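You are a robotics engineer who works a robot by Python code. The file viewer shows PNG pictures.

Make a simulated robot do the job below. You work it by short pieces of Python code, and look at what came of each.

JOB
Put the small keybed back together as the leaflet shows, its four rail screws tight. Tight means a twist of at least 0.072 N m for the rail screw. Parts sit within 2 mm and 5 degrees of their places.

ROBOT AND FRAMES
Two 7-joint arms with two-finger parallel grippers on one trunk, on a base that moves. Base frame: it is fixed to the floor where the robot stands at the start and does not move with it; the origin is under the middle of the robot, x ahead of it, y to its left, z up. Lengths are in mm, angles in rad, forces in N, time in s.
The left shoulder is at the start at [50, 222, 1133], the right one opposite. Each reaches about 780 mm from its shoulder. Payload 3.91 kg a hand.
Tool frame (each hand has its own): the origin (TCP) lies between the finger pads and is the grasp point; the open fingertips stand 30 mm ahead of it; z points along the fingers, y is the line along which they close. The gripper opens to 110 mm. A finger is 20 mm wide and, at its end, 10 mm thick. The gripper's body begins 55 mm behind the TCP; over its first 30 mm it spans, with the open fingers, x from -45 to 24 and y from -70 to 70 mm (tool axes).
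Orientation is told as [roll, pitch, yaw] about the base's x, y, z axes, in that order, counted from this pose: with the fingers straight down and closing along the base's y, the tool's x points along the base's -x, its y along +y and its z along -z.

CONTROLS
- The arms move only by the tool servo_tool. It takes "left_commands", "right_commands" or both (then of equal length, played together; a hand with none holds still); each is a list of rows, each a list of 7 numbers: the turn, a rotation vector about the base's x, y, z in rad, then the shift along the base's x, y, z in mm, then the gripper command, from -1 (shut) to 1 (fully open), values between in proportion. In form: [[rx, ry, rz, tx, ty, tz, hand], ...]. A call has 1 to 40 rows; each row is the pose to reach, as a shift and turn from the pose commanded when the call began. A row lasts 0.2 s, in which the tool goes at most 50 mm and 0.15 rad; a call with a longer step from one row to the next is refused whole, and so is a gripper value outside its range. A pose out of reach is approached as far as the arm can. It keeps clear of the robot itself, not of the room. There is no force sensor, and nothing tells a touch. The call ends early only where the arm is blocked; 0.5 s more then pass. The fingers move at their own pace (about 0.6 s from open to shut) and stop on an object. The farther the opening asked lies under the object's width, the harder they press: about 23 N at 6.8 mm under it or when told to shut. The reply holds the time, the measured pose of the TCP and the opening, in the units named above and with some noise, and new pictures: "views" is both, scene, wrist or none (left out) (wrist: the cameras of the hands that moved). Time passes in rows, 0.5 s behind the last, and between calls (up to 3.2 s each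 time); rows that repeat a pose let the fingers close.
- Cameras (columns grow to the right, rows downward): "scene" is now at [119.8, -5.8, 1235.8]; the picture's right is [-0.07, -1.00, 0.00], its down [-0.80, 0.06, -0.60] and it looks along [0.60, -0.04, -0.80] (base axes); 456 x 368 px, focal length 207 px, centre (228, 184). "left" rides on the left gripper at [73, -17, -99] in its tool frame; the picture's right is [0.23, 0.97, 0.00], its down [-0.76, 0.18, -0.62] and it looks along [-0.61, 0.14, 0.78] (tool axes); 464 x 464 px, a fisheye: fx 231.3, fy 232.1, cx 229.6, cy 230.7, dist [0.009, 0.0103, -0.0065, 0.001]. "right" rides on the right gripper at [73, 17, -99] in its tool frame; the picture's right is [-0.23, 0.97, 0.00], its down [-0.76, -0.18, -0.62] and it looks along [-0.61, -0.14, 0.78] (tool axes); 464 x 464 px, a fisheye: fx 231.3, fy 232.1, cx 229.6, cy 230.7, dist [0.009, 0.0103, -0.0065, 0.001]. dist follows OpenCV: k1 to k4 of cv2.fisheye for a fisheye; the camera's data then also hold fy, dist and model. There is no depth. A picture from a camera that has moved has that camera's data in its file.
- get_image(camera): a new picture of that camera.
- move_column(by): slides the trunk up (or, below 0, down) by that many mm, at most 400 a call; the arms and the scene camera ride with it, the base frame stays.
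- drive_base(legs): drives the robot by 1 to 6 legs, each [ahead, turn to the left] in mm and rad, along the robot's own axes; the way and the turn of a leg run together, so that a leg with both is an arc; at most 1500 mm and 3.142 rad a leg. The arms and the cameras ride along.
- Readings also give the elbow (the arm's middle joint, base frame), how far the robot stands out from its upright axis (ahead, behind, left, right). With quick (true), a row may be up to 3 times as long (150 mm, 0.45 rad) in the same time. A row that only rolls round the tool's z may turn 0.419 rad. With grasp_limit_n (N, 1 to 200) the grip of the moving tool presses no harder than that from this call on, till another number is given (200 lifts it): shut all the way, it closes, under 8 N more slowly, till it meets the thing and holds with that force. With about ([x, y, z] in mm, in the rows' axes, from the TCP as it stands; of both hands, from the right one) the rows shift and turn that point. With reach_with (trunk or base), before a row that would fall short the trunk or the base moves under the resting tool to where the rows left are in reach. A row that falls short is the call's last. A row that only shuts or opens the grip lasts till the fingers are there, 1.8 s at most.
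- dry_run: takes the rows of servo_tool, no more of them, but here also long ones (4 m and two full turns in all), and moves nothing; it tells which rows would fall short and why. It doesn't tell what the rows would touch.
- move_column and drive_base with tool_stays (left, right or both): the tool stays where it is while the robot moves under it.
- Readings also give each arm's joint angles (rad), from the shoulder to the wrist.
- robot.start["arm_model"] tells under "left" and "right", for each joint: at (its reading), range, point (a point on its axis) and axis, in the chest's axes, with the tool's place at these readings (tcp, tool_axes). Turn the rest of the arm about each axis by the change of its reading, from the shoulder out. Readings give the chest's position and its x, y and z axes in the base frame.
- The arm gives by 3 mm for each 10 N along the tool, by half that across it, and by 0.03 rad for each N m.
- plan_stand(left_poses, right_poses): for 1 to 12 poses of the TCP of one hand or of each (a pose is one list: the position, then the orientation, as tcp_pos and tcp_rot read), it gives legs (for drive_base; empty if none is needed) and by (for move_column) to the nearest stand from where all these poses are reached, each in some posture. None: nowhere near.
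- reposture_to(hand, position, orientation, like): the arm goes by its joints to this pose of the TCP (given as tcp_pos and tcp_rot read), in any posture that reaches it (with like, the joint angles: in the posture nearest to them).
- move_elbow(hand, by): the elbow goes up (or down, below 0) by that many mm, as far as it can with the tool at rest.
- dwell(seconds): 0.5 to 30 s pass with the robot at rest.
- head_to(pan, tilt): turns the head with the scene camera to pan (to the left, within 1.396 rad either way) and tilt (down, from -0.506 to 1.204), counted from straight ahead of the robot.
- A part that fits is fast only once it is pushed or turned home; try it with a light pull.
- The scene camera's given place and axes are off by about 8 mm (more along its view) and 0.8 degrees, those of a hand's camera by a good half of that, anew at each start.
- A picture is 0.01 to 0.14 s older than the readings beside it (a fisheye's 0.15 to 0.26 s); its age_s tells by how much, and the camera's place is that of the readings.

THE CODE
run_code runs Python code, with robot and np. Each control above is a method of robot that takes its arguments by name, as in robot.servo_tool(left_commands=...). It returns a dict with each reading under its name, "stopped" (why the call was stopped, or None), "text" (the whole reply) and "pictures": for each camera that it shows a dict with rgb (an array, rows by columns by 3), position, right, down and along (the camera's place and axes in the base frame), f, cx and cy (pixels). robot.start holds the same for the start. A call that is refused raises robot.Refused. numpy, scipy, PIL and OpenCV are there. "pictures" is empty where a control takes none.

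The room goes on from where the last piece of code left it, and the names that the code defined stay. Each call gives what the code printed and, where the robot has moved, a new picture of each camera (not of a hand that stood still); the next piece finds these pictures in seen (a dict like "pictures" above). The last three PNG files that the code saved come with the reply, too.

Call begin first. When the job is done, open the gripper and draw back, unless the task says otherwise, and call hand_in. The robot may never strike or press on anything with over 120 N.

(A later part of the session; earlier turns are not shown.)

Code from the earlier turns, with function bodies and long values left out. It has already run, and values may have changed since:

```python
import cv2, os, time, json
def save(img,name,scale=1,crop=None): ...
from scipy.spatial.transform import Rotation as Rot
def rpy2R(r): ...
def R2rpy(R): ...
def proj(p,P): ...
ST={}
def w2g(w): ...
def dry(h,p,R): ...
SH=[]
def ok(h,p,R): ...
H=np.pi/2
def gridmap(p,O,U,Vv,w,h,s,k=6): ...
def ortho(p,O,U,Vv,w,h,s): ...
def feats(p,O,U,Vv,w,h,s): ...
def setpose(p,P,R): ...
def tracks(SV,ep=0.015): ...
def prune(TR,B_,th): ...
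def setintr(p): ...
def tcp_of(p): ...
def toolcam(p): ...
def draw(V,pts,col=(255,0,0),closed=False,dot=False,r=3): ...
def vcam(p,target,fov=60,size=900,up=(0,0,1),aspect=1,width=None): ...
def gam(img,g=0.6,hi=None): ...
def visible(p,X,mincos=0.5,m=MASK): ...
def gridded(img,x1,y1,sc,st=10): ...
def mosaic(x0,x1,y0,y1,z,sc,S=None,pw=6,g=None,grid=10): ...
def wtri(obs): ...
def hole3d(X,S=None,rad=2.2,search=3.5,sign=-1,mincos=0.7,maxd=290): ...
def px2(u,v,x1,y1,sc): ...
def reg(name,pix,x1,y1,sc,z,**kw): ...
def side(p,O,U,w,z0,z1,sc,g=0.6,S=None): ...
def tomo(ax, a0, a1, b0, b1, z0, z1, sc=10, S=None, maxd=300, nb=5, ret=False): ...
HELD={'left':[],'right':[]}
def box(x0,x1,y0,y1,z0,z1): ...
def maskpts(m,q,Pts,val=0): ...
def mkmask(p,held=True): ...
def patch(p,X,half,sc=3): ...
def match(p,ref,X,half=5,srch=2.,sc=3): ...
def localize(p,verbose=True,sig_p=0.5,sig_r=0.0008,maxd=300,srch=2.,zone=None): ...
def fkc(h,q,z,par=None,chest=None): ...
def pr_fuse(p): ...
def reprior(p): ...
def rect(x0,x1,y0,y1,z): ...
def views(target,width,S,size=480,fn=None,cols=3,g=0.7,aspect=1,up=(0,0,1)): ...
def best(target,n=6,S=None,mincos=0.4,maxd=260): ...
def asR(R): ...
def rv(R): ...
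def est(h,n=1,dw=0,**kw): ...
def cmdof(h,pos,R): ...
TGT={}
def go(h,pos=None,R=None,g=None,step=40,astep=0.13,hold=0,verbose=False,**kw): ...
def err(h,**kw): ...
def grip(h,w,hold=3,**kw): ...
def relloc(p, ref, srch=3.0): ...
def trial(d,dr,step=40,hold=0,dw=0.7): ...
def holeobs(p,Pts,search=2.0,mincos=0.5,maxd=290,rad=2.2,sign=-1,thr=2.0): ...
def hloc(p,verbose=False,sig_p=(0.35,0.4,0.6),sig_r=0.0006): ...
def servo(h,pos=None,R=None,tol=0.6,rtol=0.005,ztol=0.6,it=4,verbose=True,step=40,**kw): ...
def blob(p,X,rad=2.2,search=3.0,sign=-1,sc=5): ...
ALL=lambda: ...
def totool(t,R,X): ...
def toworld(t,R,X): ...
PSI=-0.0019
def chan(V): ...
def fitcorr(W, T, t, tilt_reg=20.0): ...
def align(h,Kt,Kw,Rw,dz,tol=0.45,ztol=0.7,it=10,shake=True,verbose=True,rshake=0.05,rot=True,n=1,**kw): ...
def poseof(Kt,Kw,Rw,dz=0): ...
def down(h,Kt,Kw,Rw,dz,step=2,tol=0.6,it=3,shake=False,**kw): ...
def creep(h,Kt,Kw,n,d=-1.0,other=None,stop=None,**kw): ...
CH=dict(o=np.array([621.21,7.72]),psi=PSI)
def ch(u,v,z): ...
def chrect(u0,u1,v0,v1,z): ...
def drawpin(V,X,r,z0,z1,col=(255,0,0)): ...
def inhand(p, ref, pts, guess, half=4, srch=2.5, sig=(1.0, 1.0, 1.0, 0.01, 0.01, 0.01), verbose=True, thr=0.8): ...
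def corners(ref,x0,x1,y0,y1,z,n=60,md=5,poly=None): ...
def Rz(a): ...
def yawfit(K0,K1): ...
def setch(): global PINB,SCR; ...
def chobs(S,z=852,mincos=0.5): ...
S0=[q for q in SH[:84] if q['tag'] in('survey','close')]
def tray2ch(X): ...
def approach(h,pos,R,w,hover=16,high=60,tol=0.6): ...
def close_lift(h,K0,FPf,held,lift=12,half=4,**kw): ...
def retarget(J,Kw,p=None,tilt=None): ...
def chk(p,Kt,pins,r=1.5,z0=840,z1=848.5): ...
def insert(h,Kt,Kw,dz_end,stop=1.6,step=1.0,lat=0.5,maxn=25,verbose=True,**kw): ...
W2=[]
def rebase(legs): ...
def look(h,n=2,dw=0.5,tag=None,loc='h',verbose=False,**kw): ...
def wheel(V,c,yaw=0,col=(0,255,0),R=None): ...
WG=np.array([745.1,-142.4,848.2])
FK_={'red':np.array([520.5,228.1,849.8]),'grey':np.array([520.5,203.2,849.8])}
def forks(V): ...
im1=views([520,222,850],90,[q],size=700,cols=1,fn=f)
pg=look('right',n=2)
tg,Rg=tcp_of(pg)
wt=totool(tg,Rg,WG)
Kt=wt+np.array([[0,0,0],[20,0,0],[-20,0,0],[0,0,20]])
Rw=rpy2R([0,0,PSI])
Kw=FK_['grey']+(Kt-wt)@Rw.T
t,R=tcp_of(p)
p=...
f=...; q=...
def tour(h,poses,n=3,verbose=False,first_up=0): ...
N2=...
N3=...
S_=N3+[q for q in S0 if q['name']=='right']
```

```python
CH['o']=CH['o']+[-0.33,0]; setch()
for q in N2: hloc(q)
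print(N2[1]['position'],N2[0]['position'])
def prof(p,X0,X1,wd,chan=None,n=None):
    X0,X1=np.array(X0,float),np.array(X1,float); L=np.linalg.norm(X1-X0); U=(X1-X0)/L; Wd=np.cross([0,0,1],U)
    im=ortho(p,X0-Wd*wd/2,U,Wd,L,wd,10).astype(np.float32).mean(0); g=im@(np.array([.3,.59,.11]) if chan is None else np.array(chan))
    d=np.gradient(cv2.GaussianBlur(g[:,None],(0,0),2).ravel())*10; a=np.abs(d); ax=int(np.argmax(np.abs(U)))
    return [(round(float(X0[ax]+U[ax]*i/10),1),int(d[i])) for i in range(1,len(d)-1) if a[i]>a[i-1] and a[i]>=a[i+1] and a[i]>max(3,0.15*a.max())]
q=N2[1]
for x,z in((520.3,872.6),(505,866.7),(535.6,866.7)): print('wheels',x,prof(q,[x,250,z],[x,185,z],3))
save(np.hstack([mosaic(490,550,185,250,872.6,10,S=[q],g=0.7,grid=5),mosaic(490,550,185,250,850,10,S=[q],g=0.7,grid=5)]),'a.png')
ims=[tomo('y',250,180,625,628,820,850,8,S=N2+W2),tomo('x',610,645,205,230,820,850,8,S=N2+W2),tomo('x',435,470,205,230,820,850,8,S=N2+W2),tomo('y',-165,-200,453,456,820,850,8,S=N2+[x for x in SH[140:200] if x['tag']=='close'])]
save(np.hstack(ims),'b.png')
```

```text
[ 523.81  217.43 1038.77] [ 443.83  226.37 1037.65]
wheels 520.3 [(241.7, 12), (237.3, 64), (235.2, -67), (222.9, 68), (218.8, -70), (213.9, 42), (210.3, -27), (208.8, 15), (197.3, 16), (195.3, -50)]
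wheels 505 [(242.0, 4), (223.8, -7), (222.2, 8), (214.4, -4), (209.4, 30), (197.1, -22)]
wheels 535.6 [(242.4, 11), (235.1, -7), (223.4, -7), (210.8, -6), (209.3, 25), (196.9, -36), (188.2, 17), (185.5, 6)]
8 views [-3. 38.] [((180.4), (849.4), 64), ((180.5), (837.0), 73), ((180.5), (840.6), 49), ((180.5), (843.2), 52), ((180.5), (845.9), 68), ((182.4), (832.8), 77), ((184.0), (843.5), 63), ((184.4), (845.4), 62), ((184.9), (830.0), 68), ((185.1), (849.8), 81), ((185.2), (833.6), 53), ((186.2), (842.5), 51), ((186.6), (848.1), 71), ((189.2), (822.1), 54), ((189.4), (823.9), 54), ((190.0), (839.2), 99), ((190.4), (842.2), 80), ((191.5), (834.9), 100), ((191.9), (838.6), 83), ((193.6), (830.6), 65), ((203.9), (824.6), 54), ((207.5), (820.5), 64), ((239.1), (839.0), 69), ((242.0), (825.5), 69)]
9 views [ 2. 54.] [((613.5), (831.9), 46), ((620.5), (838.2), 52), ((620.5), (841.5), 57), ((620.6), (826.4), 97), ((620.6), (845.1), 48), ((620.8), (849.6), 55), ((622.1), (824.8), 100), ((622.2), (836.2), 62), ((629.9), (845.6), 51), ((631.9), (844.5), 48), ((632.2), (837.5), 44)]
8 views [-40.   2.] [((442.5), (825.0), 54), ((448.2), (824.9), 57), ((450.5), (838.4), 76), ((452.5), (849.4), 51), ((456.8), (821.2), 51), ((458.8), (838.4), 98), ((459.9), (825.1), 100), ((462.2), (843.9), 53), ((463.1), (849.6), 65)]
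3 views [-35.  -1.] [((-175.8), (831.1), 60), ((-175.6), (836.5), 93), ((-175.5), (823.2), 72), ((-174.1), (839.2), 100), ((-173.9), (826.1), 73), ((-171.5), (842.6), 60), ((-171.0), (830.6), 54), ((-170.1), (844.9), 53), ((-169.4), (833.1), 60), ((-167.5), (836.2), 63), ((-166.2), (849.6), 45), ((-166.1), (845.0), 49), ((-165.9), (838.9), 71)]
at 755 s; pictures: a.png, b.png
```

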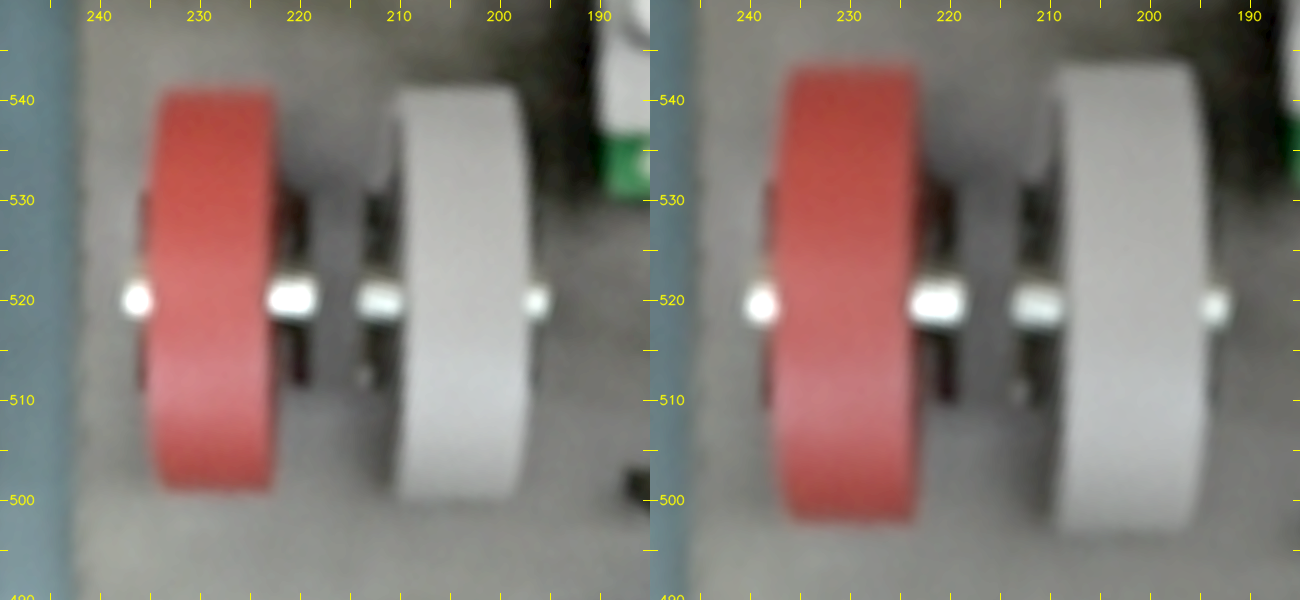

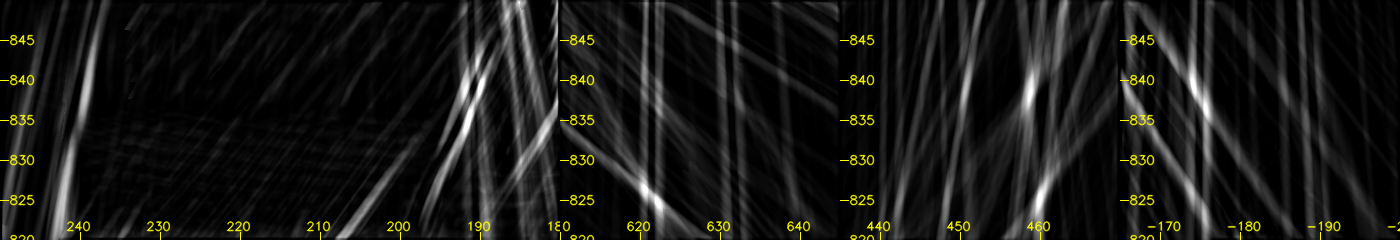

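```python
for nm,X0,X1 in [('Lx',[605,-434,863.8],[640,-434,863.8]),('Lslot',[660,-421,863.8],[730,-421,863.8]),('Ly',[650,-395,863.8],[650,-475,863.8]),('Ly2',[780,-395,863.8],[780,-475,863.8]),('Ls',[695,-395,863.8],[695,-475,863.8]),('Lrear',[790,-434,863.8],[820,-434,863.8])]:
    for q in N3:
        if visible(q,(np.array(X0)+X1)/2,0.6): print(nm,q['id'],(q['position']-(np.array(X0)+X1)/2).round(),prof(q,X0,X1,6))
CL=np.array([714.65,-433.5,863.8])
Rg0=rpy2R([0,-0.3,0]); tip=np.array([716,-433.5,852.]); 
p=approach('right',tip-30*Rg0[:,2],Rg0,68,hover=22,high=60); hloc(p,True)
def cheekL(V,c,R=np.eye(3),col=(0,255,0)):
    for r_ in(rect(-94.85,94.85,-28.85,28.85,0),rect(-42.6,2.7,5.35,19.45,0),rect(-42.6,2.7,-19.45,-5.35,0)): draw(V,np.array(r_)@R.T+c,col,closed=True)
    for s in(-1,1): draw(V,np.array([[-94.85,s*28.85,0],[-94.85,s*28.85,-40]])@R.T+c,col)
    draw(V,np.array([[-94.85,-28.85,-40],[-94.85,28.85,-40]])@R.T+c,col)
save(views([660,-434,860],150,[p],size=800,cols=1,fn=lambda V:cheekL(V,CL)),'a.png')
```

```text
Lx 324 [-29.  77. 180.] [(611.9, -4), (615.0, -13), (619.7, 10)]
Lx 325 [ 11.  55. 147.] [(620.0, -11)]
Lx 326 [ 99.  79. 178.] [(620.5, -17)]
Lx 327 [ 59. -10. 179.] [(620.1, -11)]
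Lx 329 [-137.    8.  112.] [(618.3, 10)]
Lslot 324 [-101.   64.  180.] [(693.8, -3), (696.0, -4), (697.5, -3), (699.6, -4), (716.4, 14)]
Lslot 325 [-61.  42. 147.] [(671.5, -14), (715.1, 7), (716.7, 8)]
Lslot 326 [ 27.  66. 178.] [(673.0, -17), (676.5, 3), (677.4, 4), (678.7, 4), (680.3, 6), (710.5, -3), (717.6, 15)]
Lslot 327 [-14. -23. 179.] [(672.1, -27), (712.3, -9), (716.9, 36)]
Lslot 328 [ 73. -39. 184.] [(672.7, -19), (717.5, 31)]
Ly 324 [-56.  78. 180.] []
Ly 325 [-16.  56. 147.] [(-399.3, -25), (-400.7, 5), (-403.6, -4), (-404.9, 14), (-461.4, -11)]
Ly 326 [ 72.  80. 178.] [(-395.8, -20), (-397.9, 3), (-404.6, 9), (-461.8, 10)]
Ly 327 [ 31.  -9. 179.] [(-404.7, -17), (-406.2, 10), (-461.9, -13), (-473.0, 3)]
Ly 328 [118. -25. 184.] [(-404.7, -17), (-462.6, 6)]
Ly2 325 [-146.   56.  147.] [(-400.1, -8), (-405.1, 6)]
Ly2 326 [-58.  80. 178.] [(-395.5, -27), (-404.5, 17), (-461.8, 10), (-468.6, -8)]
Ly2 327 [-99.  -9. 179.] [(-395.3, -5), (-404.7, -18), (-461.6, -5), (-462.9, 5)]
Ly2 328 [-12. -25. 184.] [(-404.5, -17), (-405.9, 9), (-461.9, -20)]
Ls 324 [-101.   78.  180.] [(-396.3, -21), (-398.9, 3), (-405.1, 6), (-413.5, -8), (-416.1, 3), (-428.1, 10), (-438.6, -12), (-442.1, -6), (-452.4, 17), (-462.2, 10)]
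Ls 325 [-61.  56. 147.] [(-399.4, -18), (-401.2, 3), (-403.8, -4), (-405.1, 6), (-413.8, -17), (-426.6, 5), (-428.3, 8), (-438.9, -22), (-451.0, 10), (-452.9, 15), (-461.1, -4)]
Ls 326 [ 27.  80. 178.] [(-395.7, -22), (-404.7, 13), (-413.0, -8), (-426.0, -5), (-427.9, 14), (-438.2, -8), (-441.1, -9), (-452.2, 12)]
Ls 327 [-14.  -9. 179.] [(-404.6, -16), (-406.0, 11), (-414.2, -33), (-428.9, 23), (-438.6, -18), (-453.7, 19), (-462.0, -17)]
Ls 328 [ 73. -25. 184.] [(-404.7, -14), (-406.5, 4), (-414.2, -27), (-428.5, 17), (-438.6, -17), (-453.2, 16), (-462.2, -17)]
Lrear 325 [-171.   55.  147.] [(808.1, 15)]
Lrear 326 [-83.  79. 178.] [(811.7, -12), (814.3, 27), (818.7, -5)]
Lrear 327 [-124.  -10.  179.] [(809.3, 16), (812.7, -7), (814.5, 9)]
Lrear 328 [-37. -26. 184.] [(809.5, -25), (811.1, 22), (814.5, 3)]
  servo right 3 at [ 706.85 -432.58  903.05] e [-0.28  0.92  0.39] [-1.6 -0.4  4. ] n 5
  servo right 1 at [ 707.38 -433.61  880.89] e [ 0.24 -0.11  0.23] [-1.4 -0.5  3.5] n 4
  hloc n 4 res [0.23 0.1  0.11 0.14] d [-0.   -0.21 -0.28] [-0.16  0.18 -0.16]
at 765 s; pictures: scene, right, a.png
```

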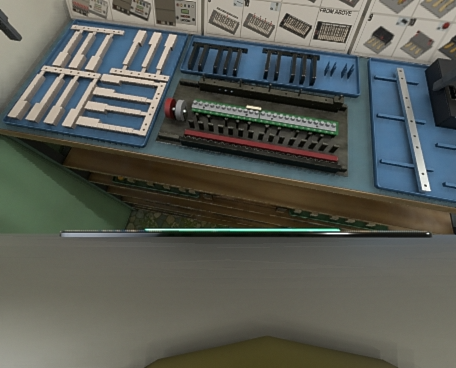

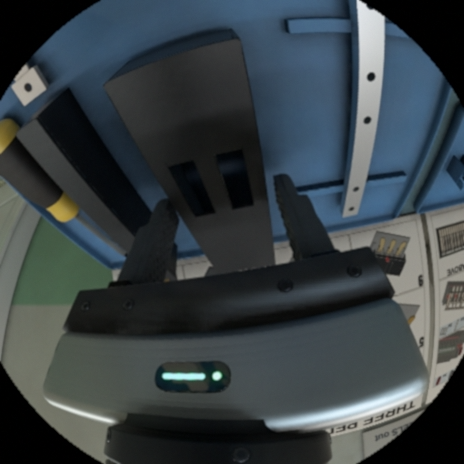

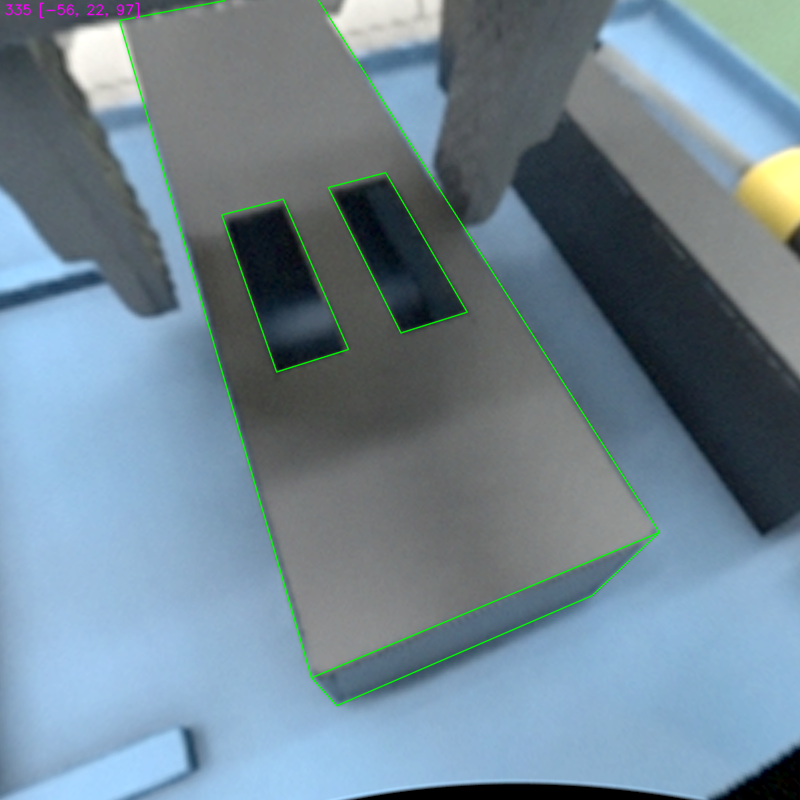

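```python
CL=np.array([714.7,-433.35,863.8])
K0=CL+np.array([[-92,-26,-40],[-92,26,-40],[92,26,-40],[92,-26,-40]])
fp=CL+np.array([[x,y,0] for x in(-42.6,2.7) for y in(-19.45,-5.35,5.35,19.45)]+[[-94.85,-28.85,0],[-94.85,28.85,0]])
J=close_lift('right',K0,lambda r:fp,[],lift=14)
t,R=J['GP']; HELD['right']=[totool(t,R,box(617,812,-465,-402,822,866))]
Kw=np.array([ch(-80.1+a,207.95+b,826) for a,b in((-92,-26),(-92,26),(92,26),(92,-26))])
Kt,Kw,Rw=retarget(J,Kw); print(poseof(Kt,Kw,Rw),R2rpy(Rw))
go('right',TGT['right'][0]+[-20,0,75],step=15)
go('right',[560,-100,975],Rw,step=30); go('right',poseof(Kt,Kw,Rw,75),Rw,step=30)
go('right',poseof(Kt,Kw,Rw,54),step=10)
p=look('right',n=3,verbose=True); Kt,Kw,Rw=retarget(J,Kw,p); go('right',poseof(Kt,Kw,Rw,54),Rw)
p=align('right',Kt,Kw,Rw,54,tol=0.6,ztol=1.0,rshake=0.04)
def fcheek(p):
    t,R=tcp_of(p); M=R@J['GP'][1].T; c=toworld(t,R,totool(*J['GP'],CL))
    def f(V): cheekL(V,c,M); draw(V,chrect(-80.1-92,-80.1-80.3,207.5-25.6,207.5+25.6,826),(255,0,0),closed=True)
    return f
save(views([480,216,880],170,[p],size=800,cols=1,fn=fcheek(p)),'a.png')
```

```text
grip right asked 0 reads 57.8
  inhand n 6 med 0.16 shift [ 0.   -0.52 -0.39] rot [-12.6  -0.4  -9. ]
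[532.96 215.68 882.72] [-0.01 -0.3  -0.  ]
  hloc n 10 res [0.07 0.11 0.03 0.11 0.02 0.03 0.11 0.06 0.07 0.13] d [ 0.14 -0.03 -0.05] [-0.13  0.17 -0.07]
  inhand n 4 med 0.12 shift [ 0.97 -0.5  -1.09] rot [-19.1  -6.9  -0.1]
  align 0 mean [0.21 1.47 1.31] lat 1.68 latr 0.19 zspread 0.51 er [1.6 2.3 2. ] n 10
  align 1 mean [ 0.66 -0.3  -0.25] lat 0.79 latr 0.10 zspread 0.74 er [1.1 3.7 1. ] n 9
  align 2 mean [-0.29 -0.31  0.34] lat 0.51 latr 0.09 zspread 0.68 er [1.2 3.3 0.9] n 9
at 780 s; pictures: scene, right, a.png
```

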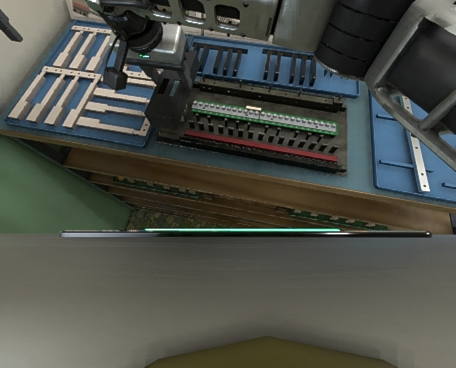

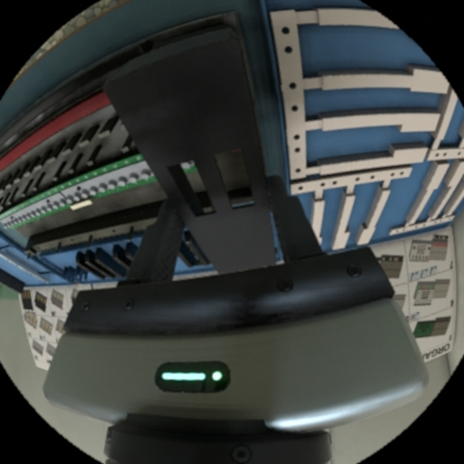

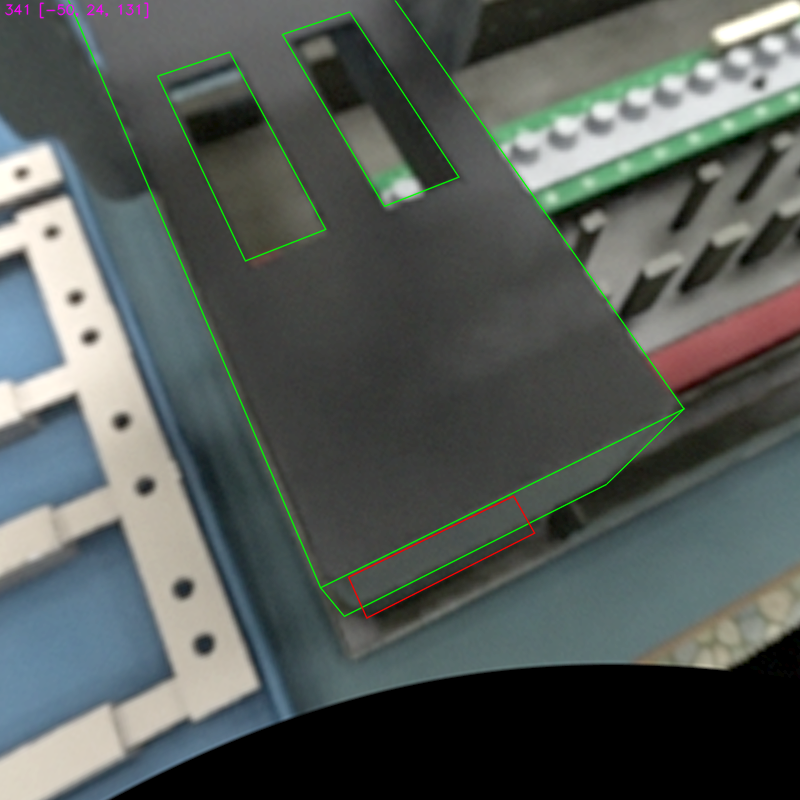

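```python
def edgeobs(q,segs,srch=1.6,L=8,thr=2.5):
    out=[]; g=q['rgb'].astype(np.float32)@np.array([.3,.59,.11],np.float32); g=np.sqrt(g+4)*12; s=np.arange(-srch-0.6,srch+0.61,0.1)
    for k,(a,b) in enumerate(segs):
        a,b=np.array(a,float),np.array(b,float); l=np.linalg.norm(b-a); u=(b-a)/l; n=max(1,int(l/L))
        for j in range(n):
            c=a+u*l*(j+.5)/n; d=c-q['position']; nn=np.cross(u,d); nn/=np.linalg.norm(nn)
            Pp=c+np.linspace(-.45,.45,9)[:,None,None]*u*l/n+s[None,:,None]*nn; uv=proj(q,Pp).astype(np.float32)
            if uv.min()<2 or uv.max()>461 or cv2.remap(q['mask'],uv[...,0],uv[...,1],cv2.INTER_NEAREST).min()==0: continue
            pr=cv2.remap(g,uv[...,0],uv[...,1],cv2.INTER_CUBIC).mean(0); gr=np.abs(np.gradient(cv2.GaussianBlur(pr[:,None],(0,0),2).ravel()))*10
            i=6+int(np.argmax(gr[6:-6]))
            if gr[i]<thr or gr[i]<gr[i-1] or gr[i]<gr[i+1]: continue
            out.append(((k,j),c,nn,s[i]+0.05*(gr[i-1]-gr[i+1])/(gr[i-1]-2*gr[i]+gr[i+1]-1e-9),u))
    return out
def edgefit(ps,segs,M0,piv,sig=(1,1,1,.005,.005,.005),bias=None,verbose=True,srch=1.6,**kw):
    # part pose M=(R,t): world = R@X+t ; ps have world poses
    R,t=M0; sg=np.array(sig,float); x=np.zeros(6); piv=R@np.array(piv)+t
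    for rep in range(3):
        Q=Rot.from_rotvec(x[3:]).as_matrix(); Rr,tr=Q@R,piv+Q@(t-piv)+x[:3]; A_=[];b=[]
        for p in ps:
            q=dict(p); q['mask']=mkmask(p,held=False)
            for key,c,nn,o,u in edgeobs(q,[(Rr@a+tr,Rr@b_+tr) for a,b_ in segs],srch=srch if rep==0 else 1.0,**kw):
                A_.append(np.r_[nn,np.cross(c-piv,nn)]); b.append(o-(bias.get(key[0],0) if bias else 0))
        A_=np.array(A_);b=np.array(b); w=np.ones(len(b))
        for k in range(6):
            Ws=w/(0.15*np.sqrt(max(1,len(b)/12))); dx=np.linalg.solve((A_*Ws[:,None]).T@(A_*Ws[:,None])+np.diag(sg**-2),(A_*Ws[:,None]).T@(b*Ws)-x*sg**-2); r=A_@dx-b; w=1/np.sqrt(1+(r/max(0.25,0.6**k))**4)
        x+=dx
    if verbose: print('  edgefit n',len(b),'med %.2f'%np.median(np.abs(r)),'shift',x[:3],'rot',(x[3:]*1000).round(1))
    Q=Rot.from_rotvec(x[3:]).as_matrix(); return Q@R,piv+Q@(t-piv)+x[:3]
def rsegs(r): r=np.array(r,float); return [(r[i],r[(i+1)%4]) for i in range(4)]
segL=[s for r_ in(rect(-94.75,94.75,-28.7,28.7,0),rect(-42.6,2.6,5.3,19.4,0),rect(-42.6,2.6,-19.4,-5.3,0)) for s in rsegs(np.array(r_)+CL)]
Mref=edgefit([J['ref']],segL,(np.eye(3),np.zeros(3)),CL)
tg,Rg=tcp_of(J['ref'])
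def Mof(p,GP): t,R=tcp_of(p); return R@GP[1].T,t-R@GP[1].T@GP[0]
def GPof(p,M): t,R=tcp_of(p); return M[0].T@(t-M[1]),M[0].T@R
for k in(J['ref']['id']+1,p['id']-3,p['id']):
    q=SH[k]; M=edgefit([q],segL,Mof(q,(tg,Rg)),CL)
```

```text
edgefit n 67 med 0.15 shift [-0.07 -0.23 -0.53] rot [ 1.2 -0.7 -2. ]
  edgefit n 52 med 0.13 shift [-0.08 -0.17 -0.83] rot [0.3 1.8 3.3]
  edgefit n 55 med 0.14 shift [-0.27 -0.24  0.02] rot [-1.5 -1.3  1.8]
  edgefit n 54 med 0.16 shift [-0.44 -0.23  0.09] rot [-1.4 -1.2  2.3]
at 780 s; pictures: none, as the robot has not moved
```

```python
J['GP']=GPof(p,M); Kt,Kw,Rw=retarget(J,Kw); go('right',poseof(Kt,Kw,Rw,54),Rw)
p=align('right',Kt,Kw,Rw,54,tol=0.6,ztol=1.0,rshake=0.04)
p=insert('right',Kt,Kw,15,stop=2.2,step=4,lat=0.45)
go('left',[500,400,960],[0,0,0.5]); print(dry('left',[520,345,925],[0,0,0])); go('left',[520,345,925],[0,0,0]); pl=look('left',n=3,verbose=True)
M2=edgefit([p,pl],segL,Mof(p,J['GP']),CL)
save(np.hstack([views([490,216,860],150,[p],size=720,cols=1,fn=fcheek(p)),views([490,225,850],150,[pl],size=720,cols=1,fn=fcheek(p))]),'a.png')
```

```text
align 0 mean [-0.55 -0.09  0.54] lat 0.75 latr 0.32 zspread 0.14 er [-1.4  0.4  3.3] n 9
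  align 1 mean [-0.58  0.07 -0.05] lat 0.76 latr 0.32 zspread 0.11 er [-1.6  0.1  3.3] n 9
  align 2 mean [ 0.56 -0.14 -1.06] lat 0.78 latr 0.32 zspread 0.23 er [-1.1  1.   3.3] n 9
  align 3 mean [-0.4  -0.31  0.71] lat 0.78 latr 0.31 zspread 0.13 er [-1.2  0.4  3.2] n 9
  align 4 mean [-0.51  0.66  0.46] lat 1.10 latr 0.28 zspread 0.17 er [-1.1  0.6  2.9] n 9
  align 5 mean [-0.11 -0.77 -0.91] lat 1.07 latr 0.30 zspread 0.17 er [-0.8  0.7  3.1] n 9
  align 6 mean [-0.28  0.23  0.32] lat 0.67 latr 0.35 zspread 0.14 er [-0.9  0.5  3.6] n 9
  align 7 mean [0.54 0.23 0.91] lat 0.83 latr 0.33 zspread 0.11 er [-0.7  0.4  3.4] n 10
  align 8 mean [ 0.63  0.15 -0.46] lat 0.82 latr 0.28 zspread 0.01 er [-0.1  0.   2.9] n 10
  align 9 mean [-0.28 -0.05 -0.7 ] lat 0.50 latr 0.31 zspread 0.22 er [-0.8  1.   3.2] n 9
  ins [-0.47  0.96 50.02] lat 1.36 lag 0.02 er [-0.7  0.4  3. ] n 9
  ins [-0.31  0.   45.63] lat 0.49 lag -0.37 er [-1.  -0.   3.2] n 10
  ins [-0.15 -0.08 41.26] lat 0.39 lag -0.73 er [-1.   1.   2.6] n 10
  ins [ 0.96 -0.75 37.12] lat 1.50 lag -0.88 er [-1.2  0.8  3.6] n 10
  ins [-0.14 -0.04 33.97] lat 0.43 lag -0.03 er [-0.7  0.7  3.5] n 10
  ins [ 0.02 -0.02 29.4 ] lat 0.33 lag -0.59 er [-1.   0.5  3.3] n 11
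  ins [-0.54 -0.15 25.56] lat 0.79 lag -0.43 er [-1.   0.9  3.5] n 10
  ins [-0.38 -0.07 21.71] lat 0.60 lag -0.29 er [-0.7  0.2  3.4] n 10
  ins [-0.44 -0.06 17.39] lat 0.65 lag -0.61 er [-0.7  0.8  3.5] n 10
  ins [-0.29 -0.14 13.16] lat 0.57 lag -0.83 er [-1.2  0.7  3.1] n 9
  reached
every row is in reach
  hloc n 14 res [0.06 0.12 0.09 0.05 0.06 0.08 0.11 0.08 0.11 0.02 0.1  0.08 0.16 0.22] d [ 0.36  0.26 -0.01] [-0.13  0.49 -0.37]
  edgefit n 94 med 0.35 shift [ 0.22  0.26 -0.18] rot [-2.8 -1.8  2.4]
at 808 s; pictures: scene, right, left, a.png
```

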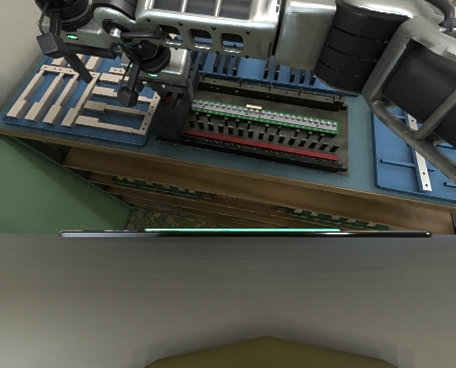

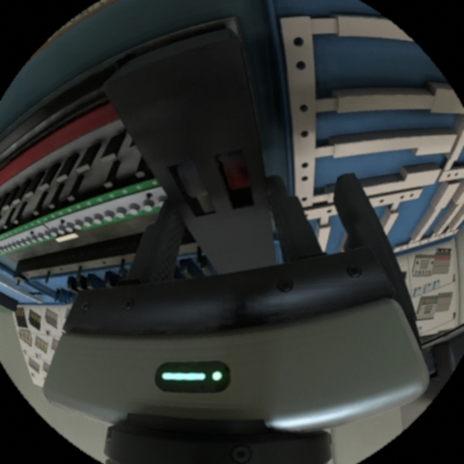

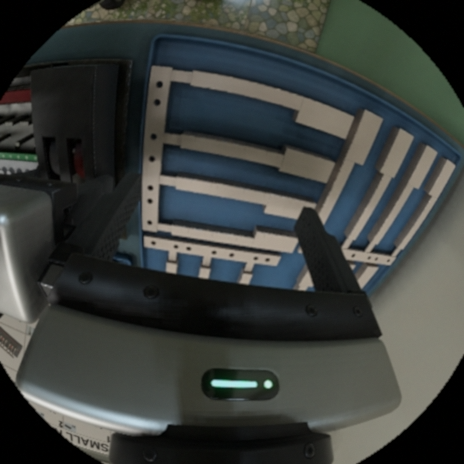

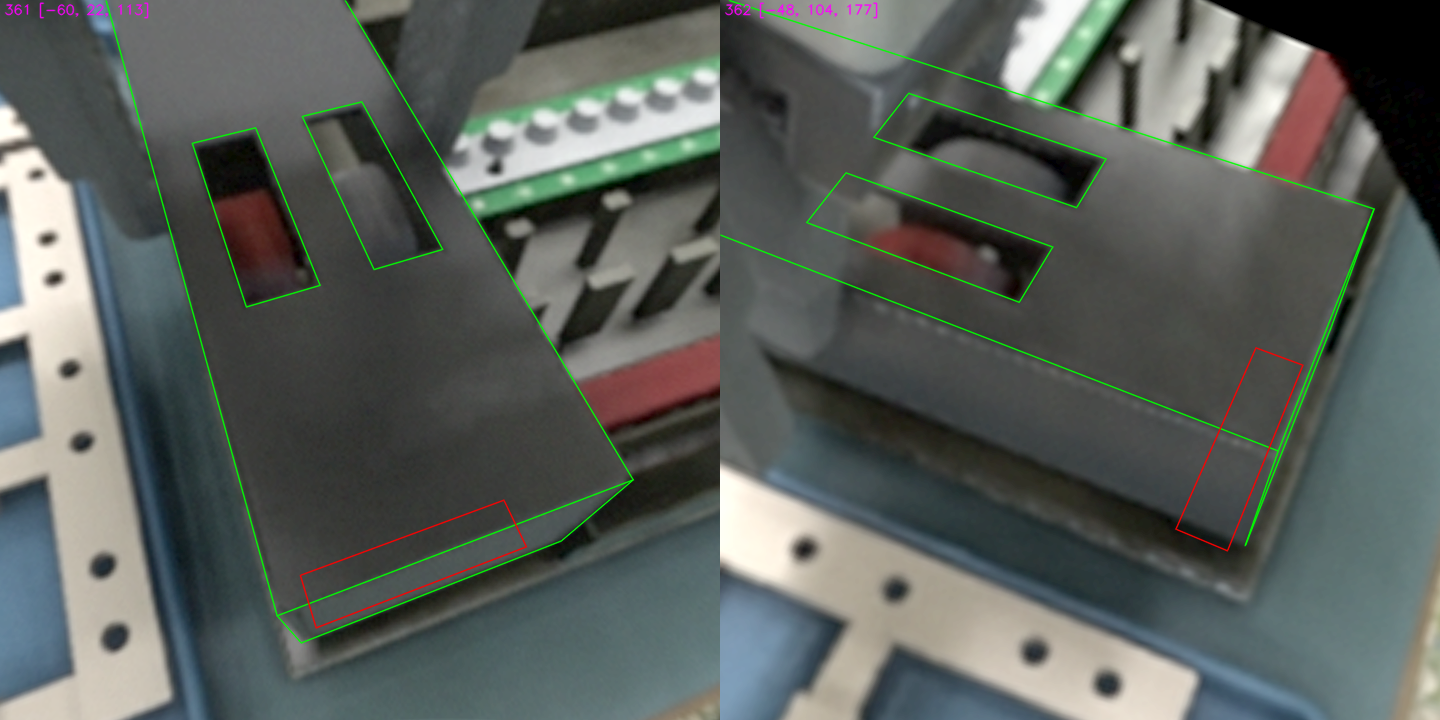

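```python
a=tcp_of(p); b=look('right',n=1,dw=0); print('right moved by',tcp_of(b)[0]-a[0],rv(tcp_of(b)[1]@a[1].T)*1000, 'left err',tcp_of(pl)[0]-TGT['left'][0])
go('left',[520,420,930],step=20); go('left',[440,470,1020],[0,0,H])
p=look('right',n=3,verbose=True); M=edgefit([p],segL,Mof(p,J['GP']),CL); t,R=tcp_of(p); print(toworld(t,R,Kt)-Kw)
```

```text
right moved by [ 0.06  0.05 -0.04] [-0.2  -0.37 -0.12] left err [ 0.62 -0.14 -0.6 ]
  hloc n 9 res [0.19 0.12 0.04 0.09 0.08 0.06 0.02 0.06 0.17] d [-0.27  0.03  0.27] [-0.05  0.5  -0.25]
  edgefit n 50 med 0.15 shift [0.06 0.22 0.54] rot [-0.8 -1.8  2.5]
[[-0.21 -0.37 13.26]
 [-0.37 -0.37 13.19]
 [-0.37  0.19 13.15]
 [-0.21  0.19 13.22]]
at 812 s; pictures: scene, left
```

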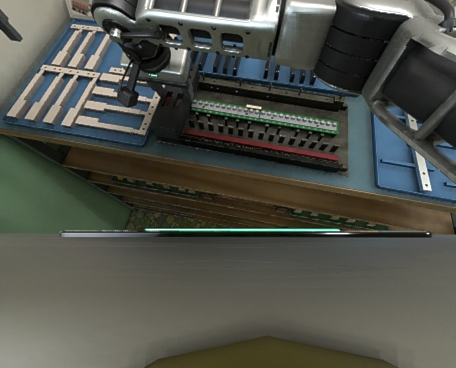

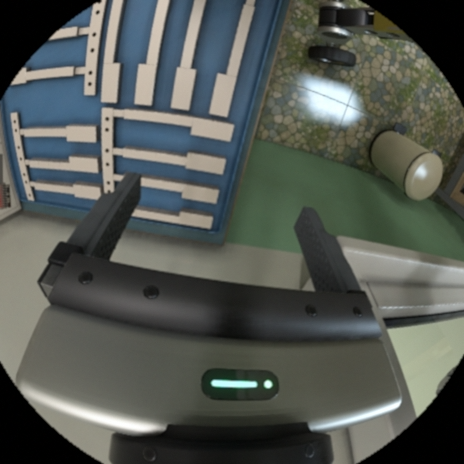

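```python
p=insert('right',Kt,Kw,-0.8,stop=1.8,step=1.2,lat=0.5)
M=edgefit([p],segL,Mof(p,J['GP']),CL); print(M[0]@CL+M[1])
save(views([490,216,860],150,[p],size=720,cols=1,fn=fcheek(p)),'a.png')
```

```text
ins [-0.15 -0.08 12.91] lat 0.42 lag 0.11 er [-1.2  0.2  3. ] n 9
  ins [ 0.09  0.3  11.05] lat 0.36 lag -0.56 er [-3.2 -1.7  0.5] n 9
  ins [-0.62 -0.02 10.34] lat 0.65 lag -0.09 er [-3.4 -4.2  0.9] n 9
  ins [-0.42 -0.4   8.55] lat 0.61 lag -0.65 er [-1.9 -0.   0.4] n 9
  ins [-0.43 -0.39  8.49] lat 0.62 lag 0.49 er [-1.6  0.6  0.5] n 9
  ins [-0.35 -0.37  6.66] lat 0.57 lag -0.13 er [-1.   0.7  0.6] n 8
  ins [-0.31 -0.39  5.55] lat 0.55 lag -0.05 er [-0.9  0.3  0.5] n 8
  ins [-0.26 -0.4   4.3 ] lat 0.53 lag -0.09 er [-0.3  0.6  0.5] n 8
  ins [-0.22 -0.39  3.12] lat 0.51 lag -0.08 er [-0.4  0.3  0.7] n 8
  ins [-0.12 -0.33  1.86] lat 0.47 lag -0.14 er [-0.4 -0.1  1.2] n 8
  ins [-0.11 -0.4   0.64] lat 0.47 lag -0.16 er [-0.3 -0.3  0.6] n 7
  ins [-0.14 -0.43 -0.36] lat 0.54 lag 0.04 er [-1.5  0.2  0.9] n 6
  reached
  edgefit n 45 med 0.13 shift [0.03 0.21 0.92] rot [-0.8 -2.6  2. ]
[540.2  215.91 866.56]
at 824 s; pictures: scene, right, a.png
```

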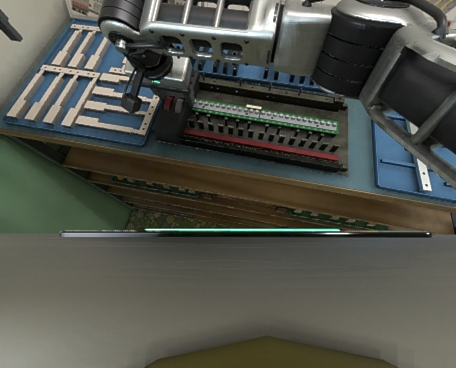

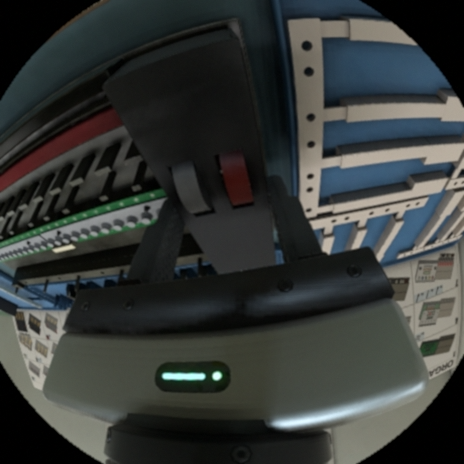

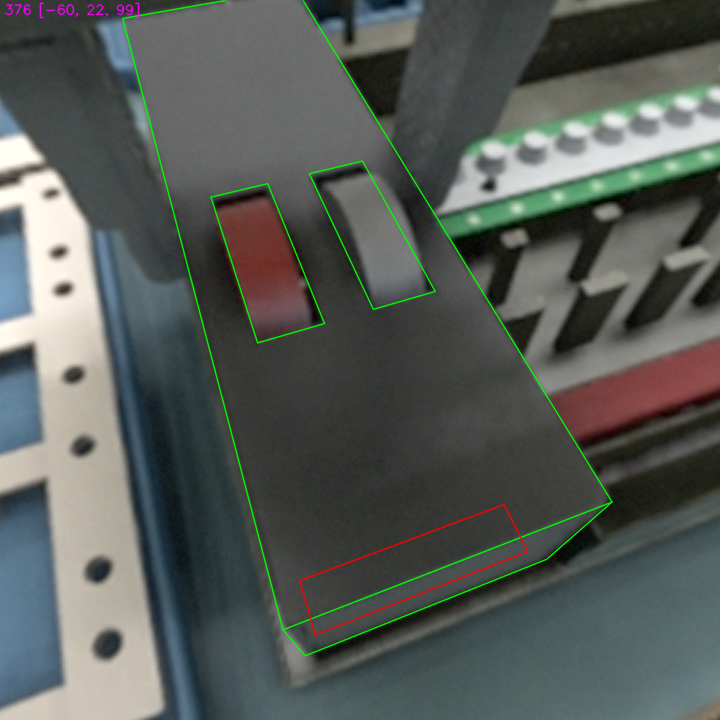

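```python
p=insert('right',Kt,Kw,-3,stop=1.8,step=1.0,lat=0.7,maxn=4)
M=edgefit([p],segL,Mof(p,J['GP']),CL); print(M[0]@CL+M[1])
go('right',TGT['right'][0]+[0,0,1.5],g=w2g(66),hold=3); HELD['right']=[]
go('right',TGT['right'][0]+[0,0,30],step=5); q=look('right',n=3,tag='close'); go('right',[560,190,945],[0,0,0],g=1); q2=look('right',n=3,tag='close'); go('right',[540,130,940],[0,0,-H]); q3=look('right',n=3,tag='close')
ML=edgefit([q,q2,q3],segL,M,CL,sig=(1,1,2,.02,.02,.01)); print(ML[0]@CL+ML[1],rv(ML[0])*1000)
save(views([530,216,860],200,[q2,q3],size=720,cols=2,fn=lambda V:cheekL(V,ML[0]@CL+ML[1],ML[0])),'a.png')
```

```text
ins [-0.16 -0.49 -0.83] lat 0.53 lag 0.56 er [-2.2 -1.7  0.1] n 6
  ins [-0.16 -0.49 -0.75] lat 0.58 lag 1.63 er [-2.4 -1.7  0.6] n 6
  ins [-0.1  -0.45 -0.84] lat 0.53 lag 2.53 er [-2.  -3.1  0.7] n 6
  resistance
  edgefit n 43 med 0.13 shift [0.   0.24 0.89] rot [-1.6 -3.8  1.7]
[540.08 215.95 866.05]
  edgefit n 224 med 0.30 shift [ 0.22 -0.24 -1.64] rot [-1.6 -3.1  3.4]
[540.3  215.7  864.41] [ -5.18 -10.07   3.98]
at 835 s; pictures: scene, right, a.png
```

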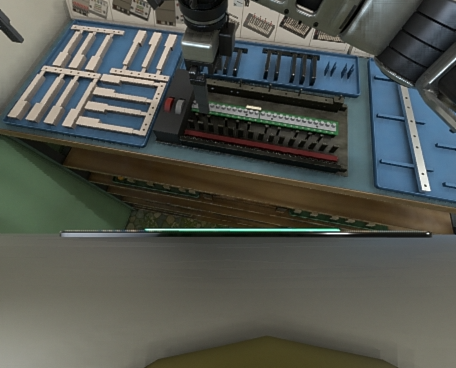

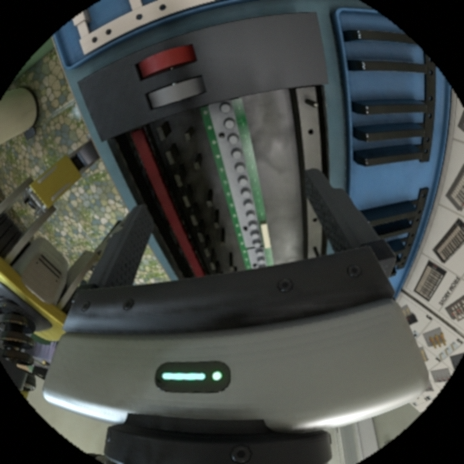

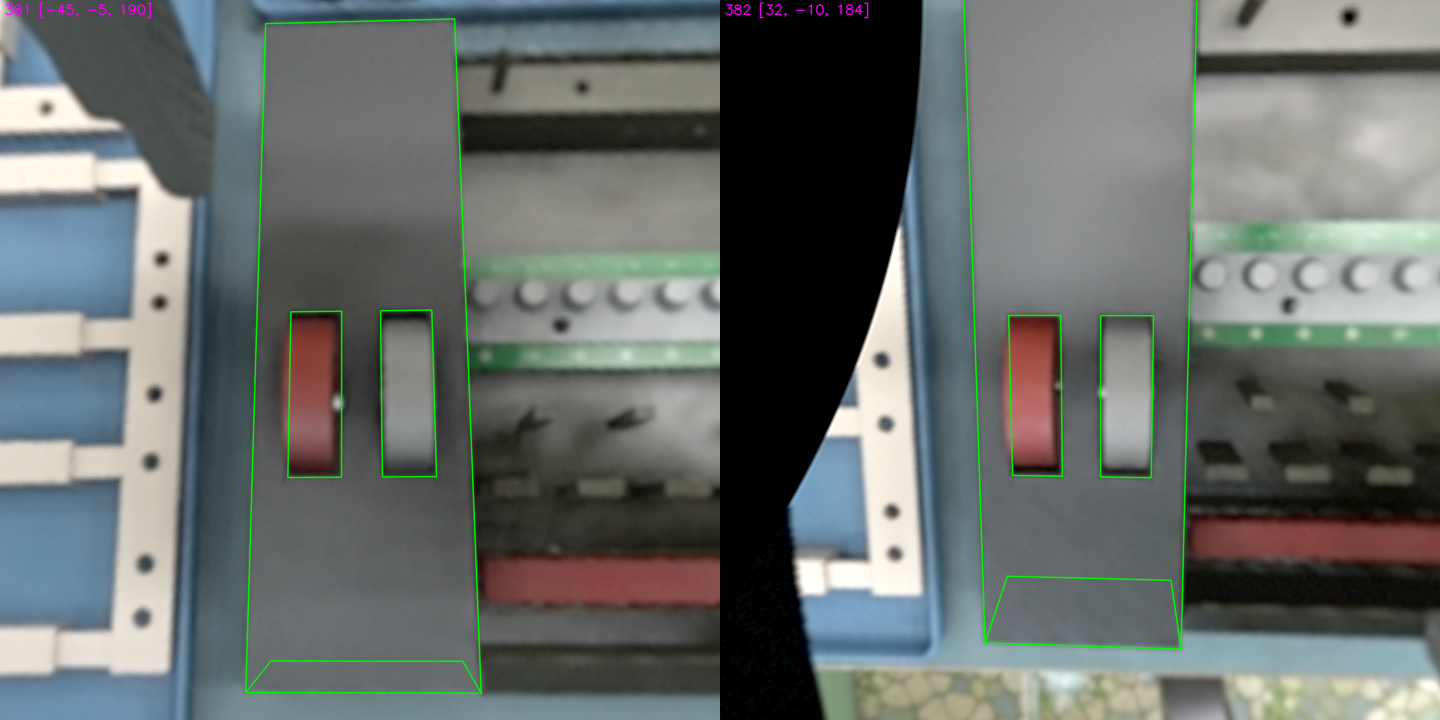

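```python
segR=rsegs(rect(-94.75,94.75,-9.9,9.9,0))
MR=edgefit(N3,segR,(Rz(-0.008),np.array([711.9,-514.4,863.5])),[0,0,0],sig=(1.5,1,1,.002,.002,.01)); print(MR[1],rv(MR[0])*1000)
def cheekR(V,M,col=(0,255,0)):
    R,c=M; draw(V,np.array(rect(-94.75,94.75,-9.9,9.9,0))@R.T+c,col,closed=True)
    for e in(-1,1):
        draw(V,np.array([[e*94.75,-9.9,0],[e*94.75,-9.9,-40],[e*94.75,9.9,-40],[e*94.75,9.9,0]])@R.T+c,col)
save(np.vstack([views([622,-514,855],60,best([622,-514,863],4,S=N3+S0),size=360,cols=4,fn=lambda V:cheekR(V,MR)),views([800,-514,855],60,best([800,-514,863],4,S=N3+S0,maxd=300),size=360,cols=4,fn=lambda V:cheekR(V,MR))]),'a.png')
go('right',[540,-150,970],[0,0,-H]); go('right',[600,-400,970],[0,0,-3.1])
Rg0=rpy2R([0,0.3,-np.pi-0.008]); print(Rg0[:,2]); tip=np.array([713,-514.4,852.]); print(dry('right',tip-30*Rg0[:,2],Rg0))
```

```text
edgefit n 204 med 0.18 shift [-0.2  -0.69 -1.1 ] rot [-0.1  0.  -3.1]
[ 711.7  -515.09  862.4 ] [ -0.07   0.01 -11.09]
[ 0.3  -0.   -0.96]
every row is in reach
at 840 s; pictures: scene, right, a.png
```

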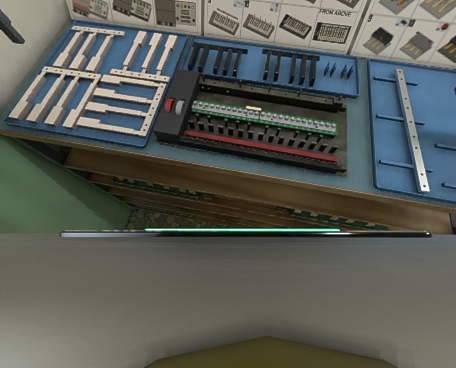

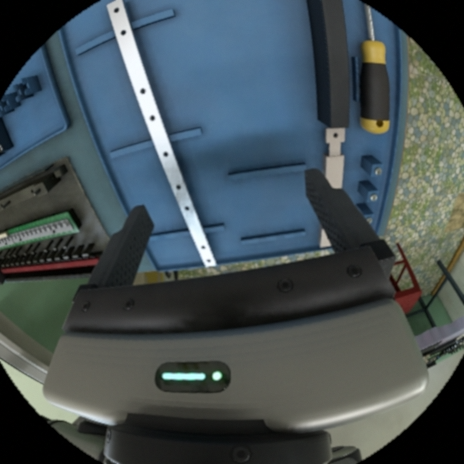

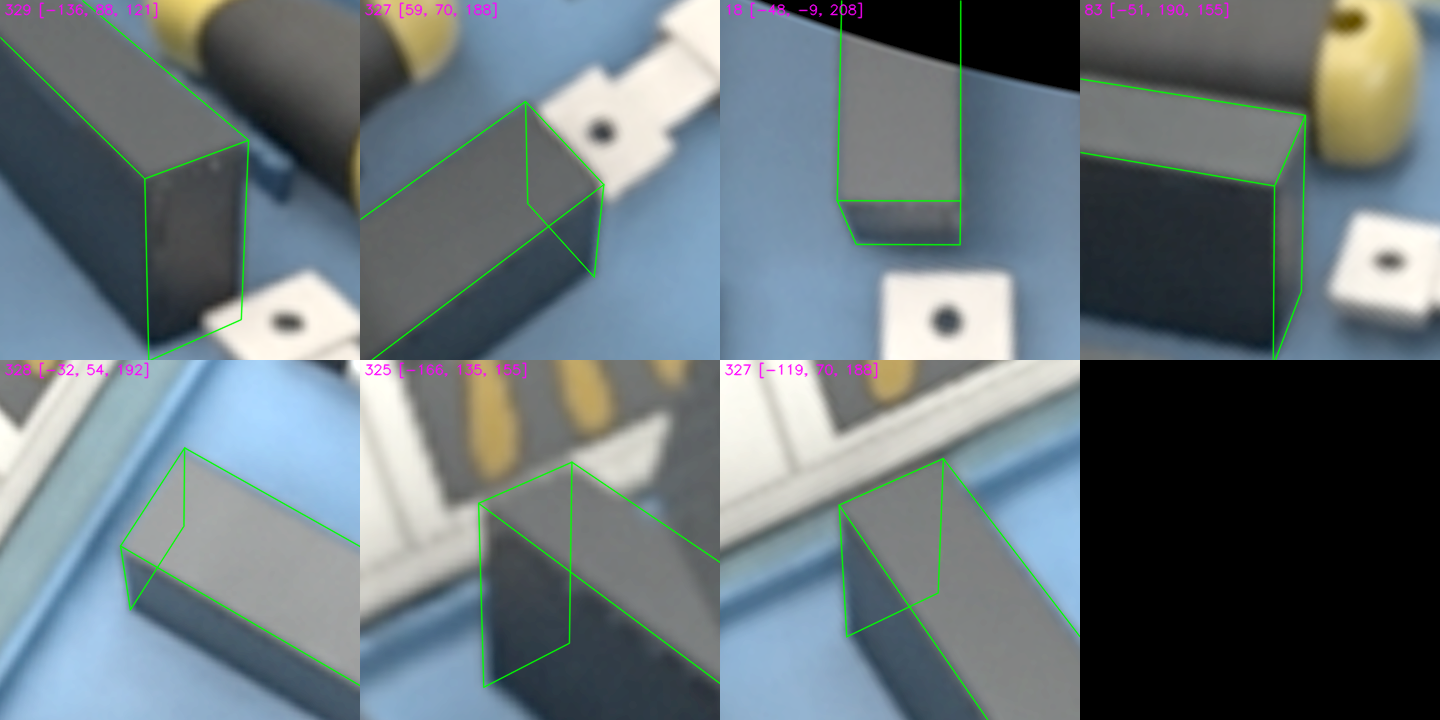

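```python
Rg0=rpy2R([0,0.3,-np.pi-0.011]); tip=np.array([712,-515.1,851.5])
p=approach('right',tip-30*Rg0[:,2],Rg0,30,hover=22,high=70); ref=look('right',n=3,dw=0,verbose=True)
M0=edgefit([ref],segR,MR,[0,0,0],sig=(.5,.5,.3,.001,.001,.003))
grip('right',0,hold=4); pg=look('right',n=1,dw=0); go('right',TGT['right'][0]+[0,0,14],step=3)
GPR=GPof(ref,M0); HELD['right']=[totool(*GPR,box(-97,97,-12,12,-41,2))]
p=look('right',n=3); M=edgefit([p],segR,Mof(p,GPR),[0,0,0],sig=(.4,.7,.3,.003,.003,.005)); GPR=GPof(p,M)
KR=np.array([[-92,0,-38.6],[92,0,-38.6]]); Kt=totool(*GPR,KR); Kw=np.array([ch(-80.1-92,-188.6,825.7),ch(-80.1+92,-188.6,825.7)]); Rw=Rz(PSI)@GPR[1]; print(poseof(Kt,Kw,Rw),R2rpy(Rw))
go('right',TGT['right'][0]+[-20,0,60],step=15)
go('right',poseof(Kt,Kw,Rw,70),Rw,step=30); go('right',poseof(Kt,Kw,Rw,48),step=10)
p=look('right',n=3,verbose=True); M=edgefit([p],segR,Mof(p,GPR),[0,0,0],sig=(.4,.7,.3,.003,.003,.005)); print(M[1])
def fR(p):
    def f(V):
        cheekR(V,Mof(p,GPR))
        for u in(-166.1,5.9): draw(V,chrect(u-4.2,u+4.2,-188.6-5,-188.6+5,838),(255,0,0),closed=True)
    return f
save(views([520,-180,870],230,[p],size=800,cols=1,fn=fR(p)),'a.png')
```

```text
servo right 1 at [ 703.7  -515.54  902.64] e [ 0.57 -0.54  0.48] [-3.3 -2.5 -4.1] n 3
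  servo right 1 at [ 703.52 -514.97  880.06] e [ 0.38  0.04 -0.1 ] [-3.3 -3.  -3.9] n 3
  hloc n 3 res [0.13 0.06 0.22] d [ 0.18  0.09 -0.06] [ 0.18 -0.08  0.  ]
  edgefit n 26 med 0.04 shift [0.   0.34 0.07] rot [ 0.  -0.   1.7]
  grip right asked 0 reads 19.5
  edgefit n 19 med 0.04 shift [-0.   -0.08 -0.06] rot [-0.1  0.4 -1.4]
[ 531.36 -180.67  881.95] [0.   0.3  3.14]
  hloc n 9 res [0.19 0.15 0.06 0.01 0.05 0.25 0.34 0.12 0.2 ] d [-0.13 -0.14 -0.58] [ 0.12 -0.16 -0.34]
  edgefit n 21 med 0.07 shift [ 0.24  0.03 -0.01] rot [-0.2 -0.1 -0.8]
[ 539.05 -180.74  912.86]
at 857 s; pictures: scene, right, a.png
```

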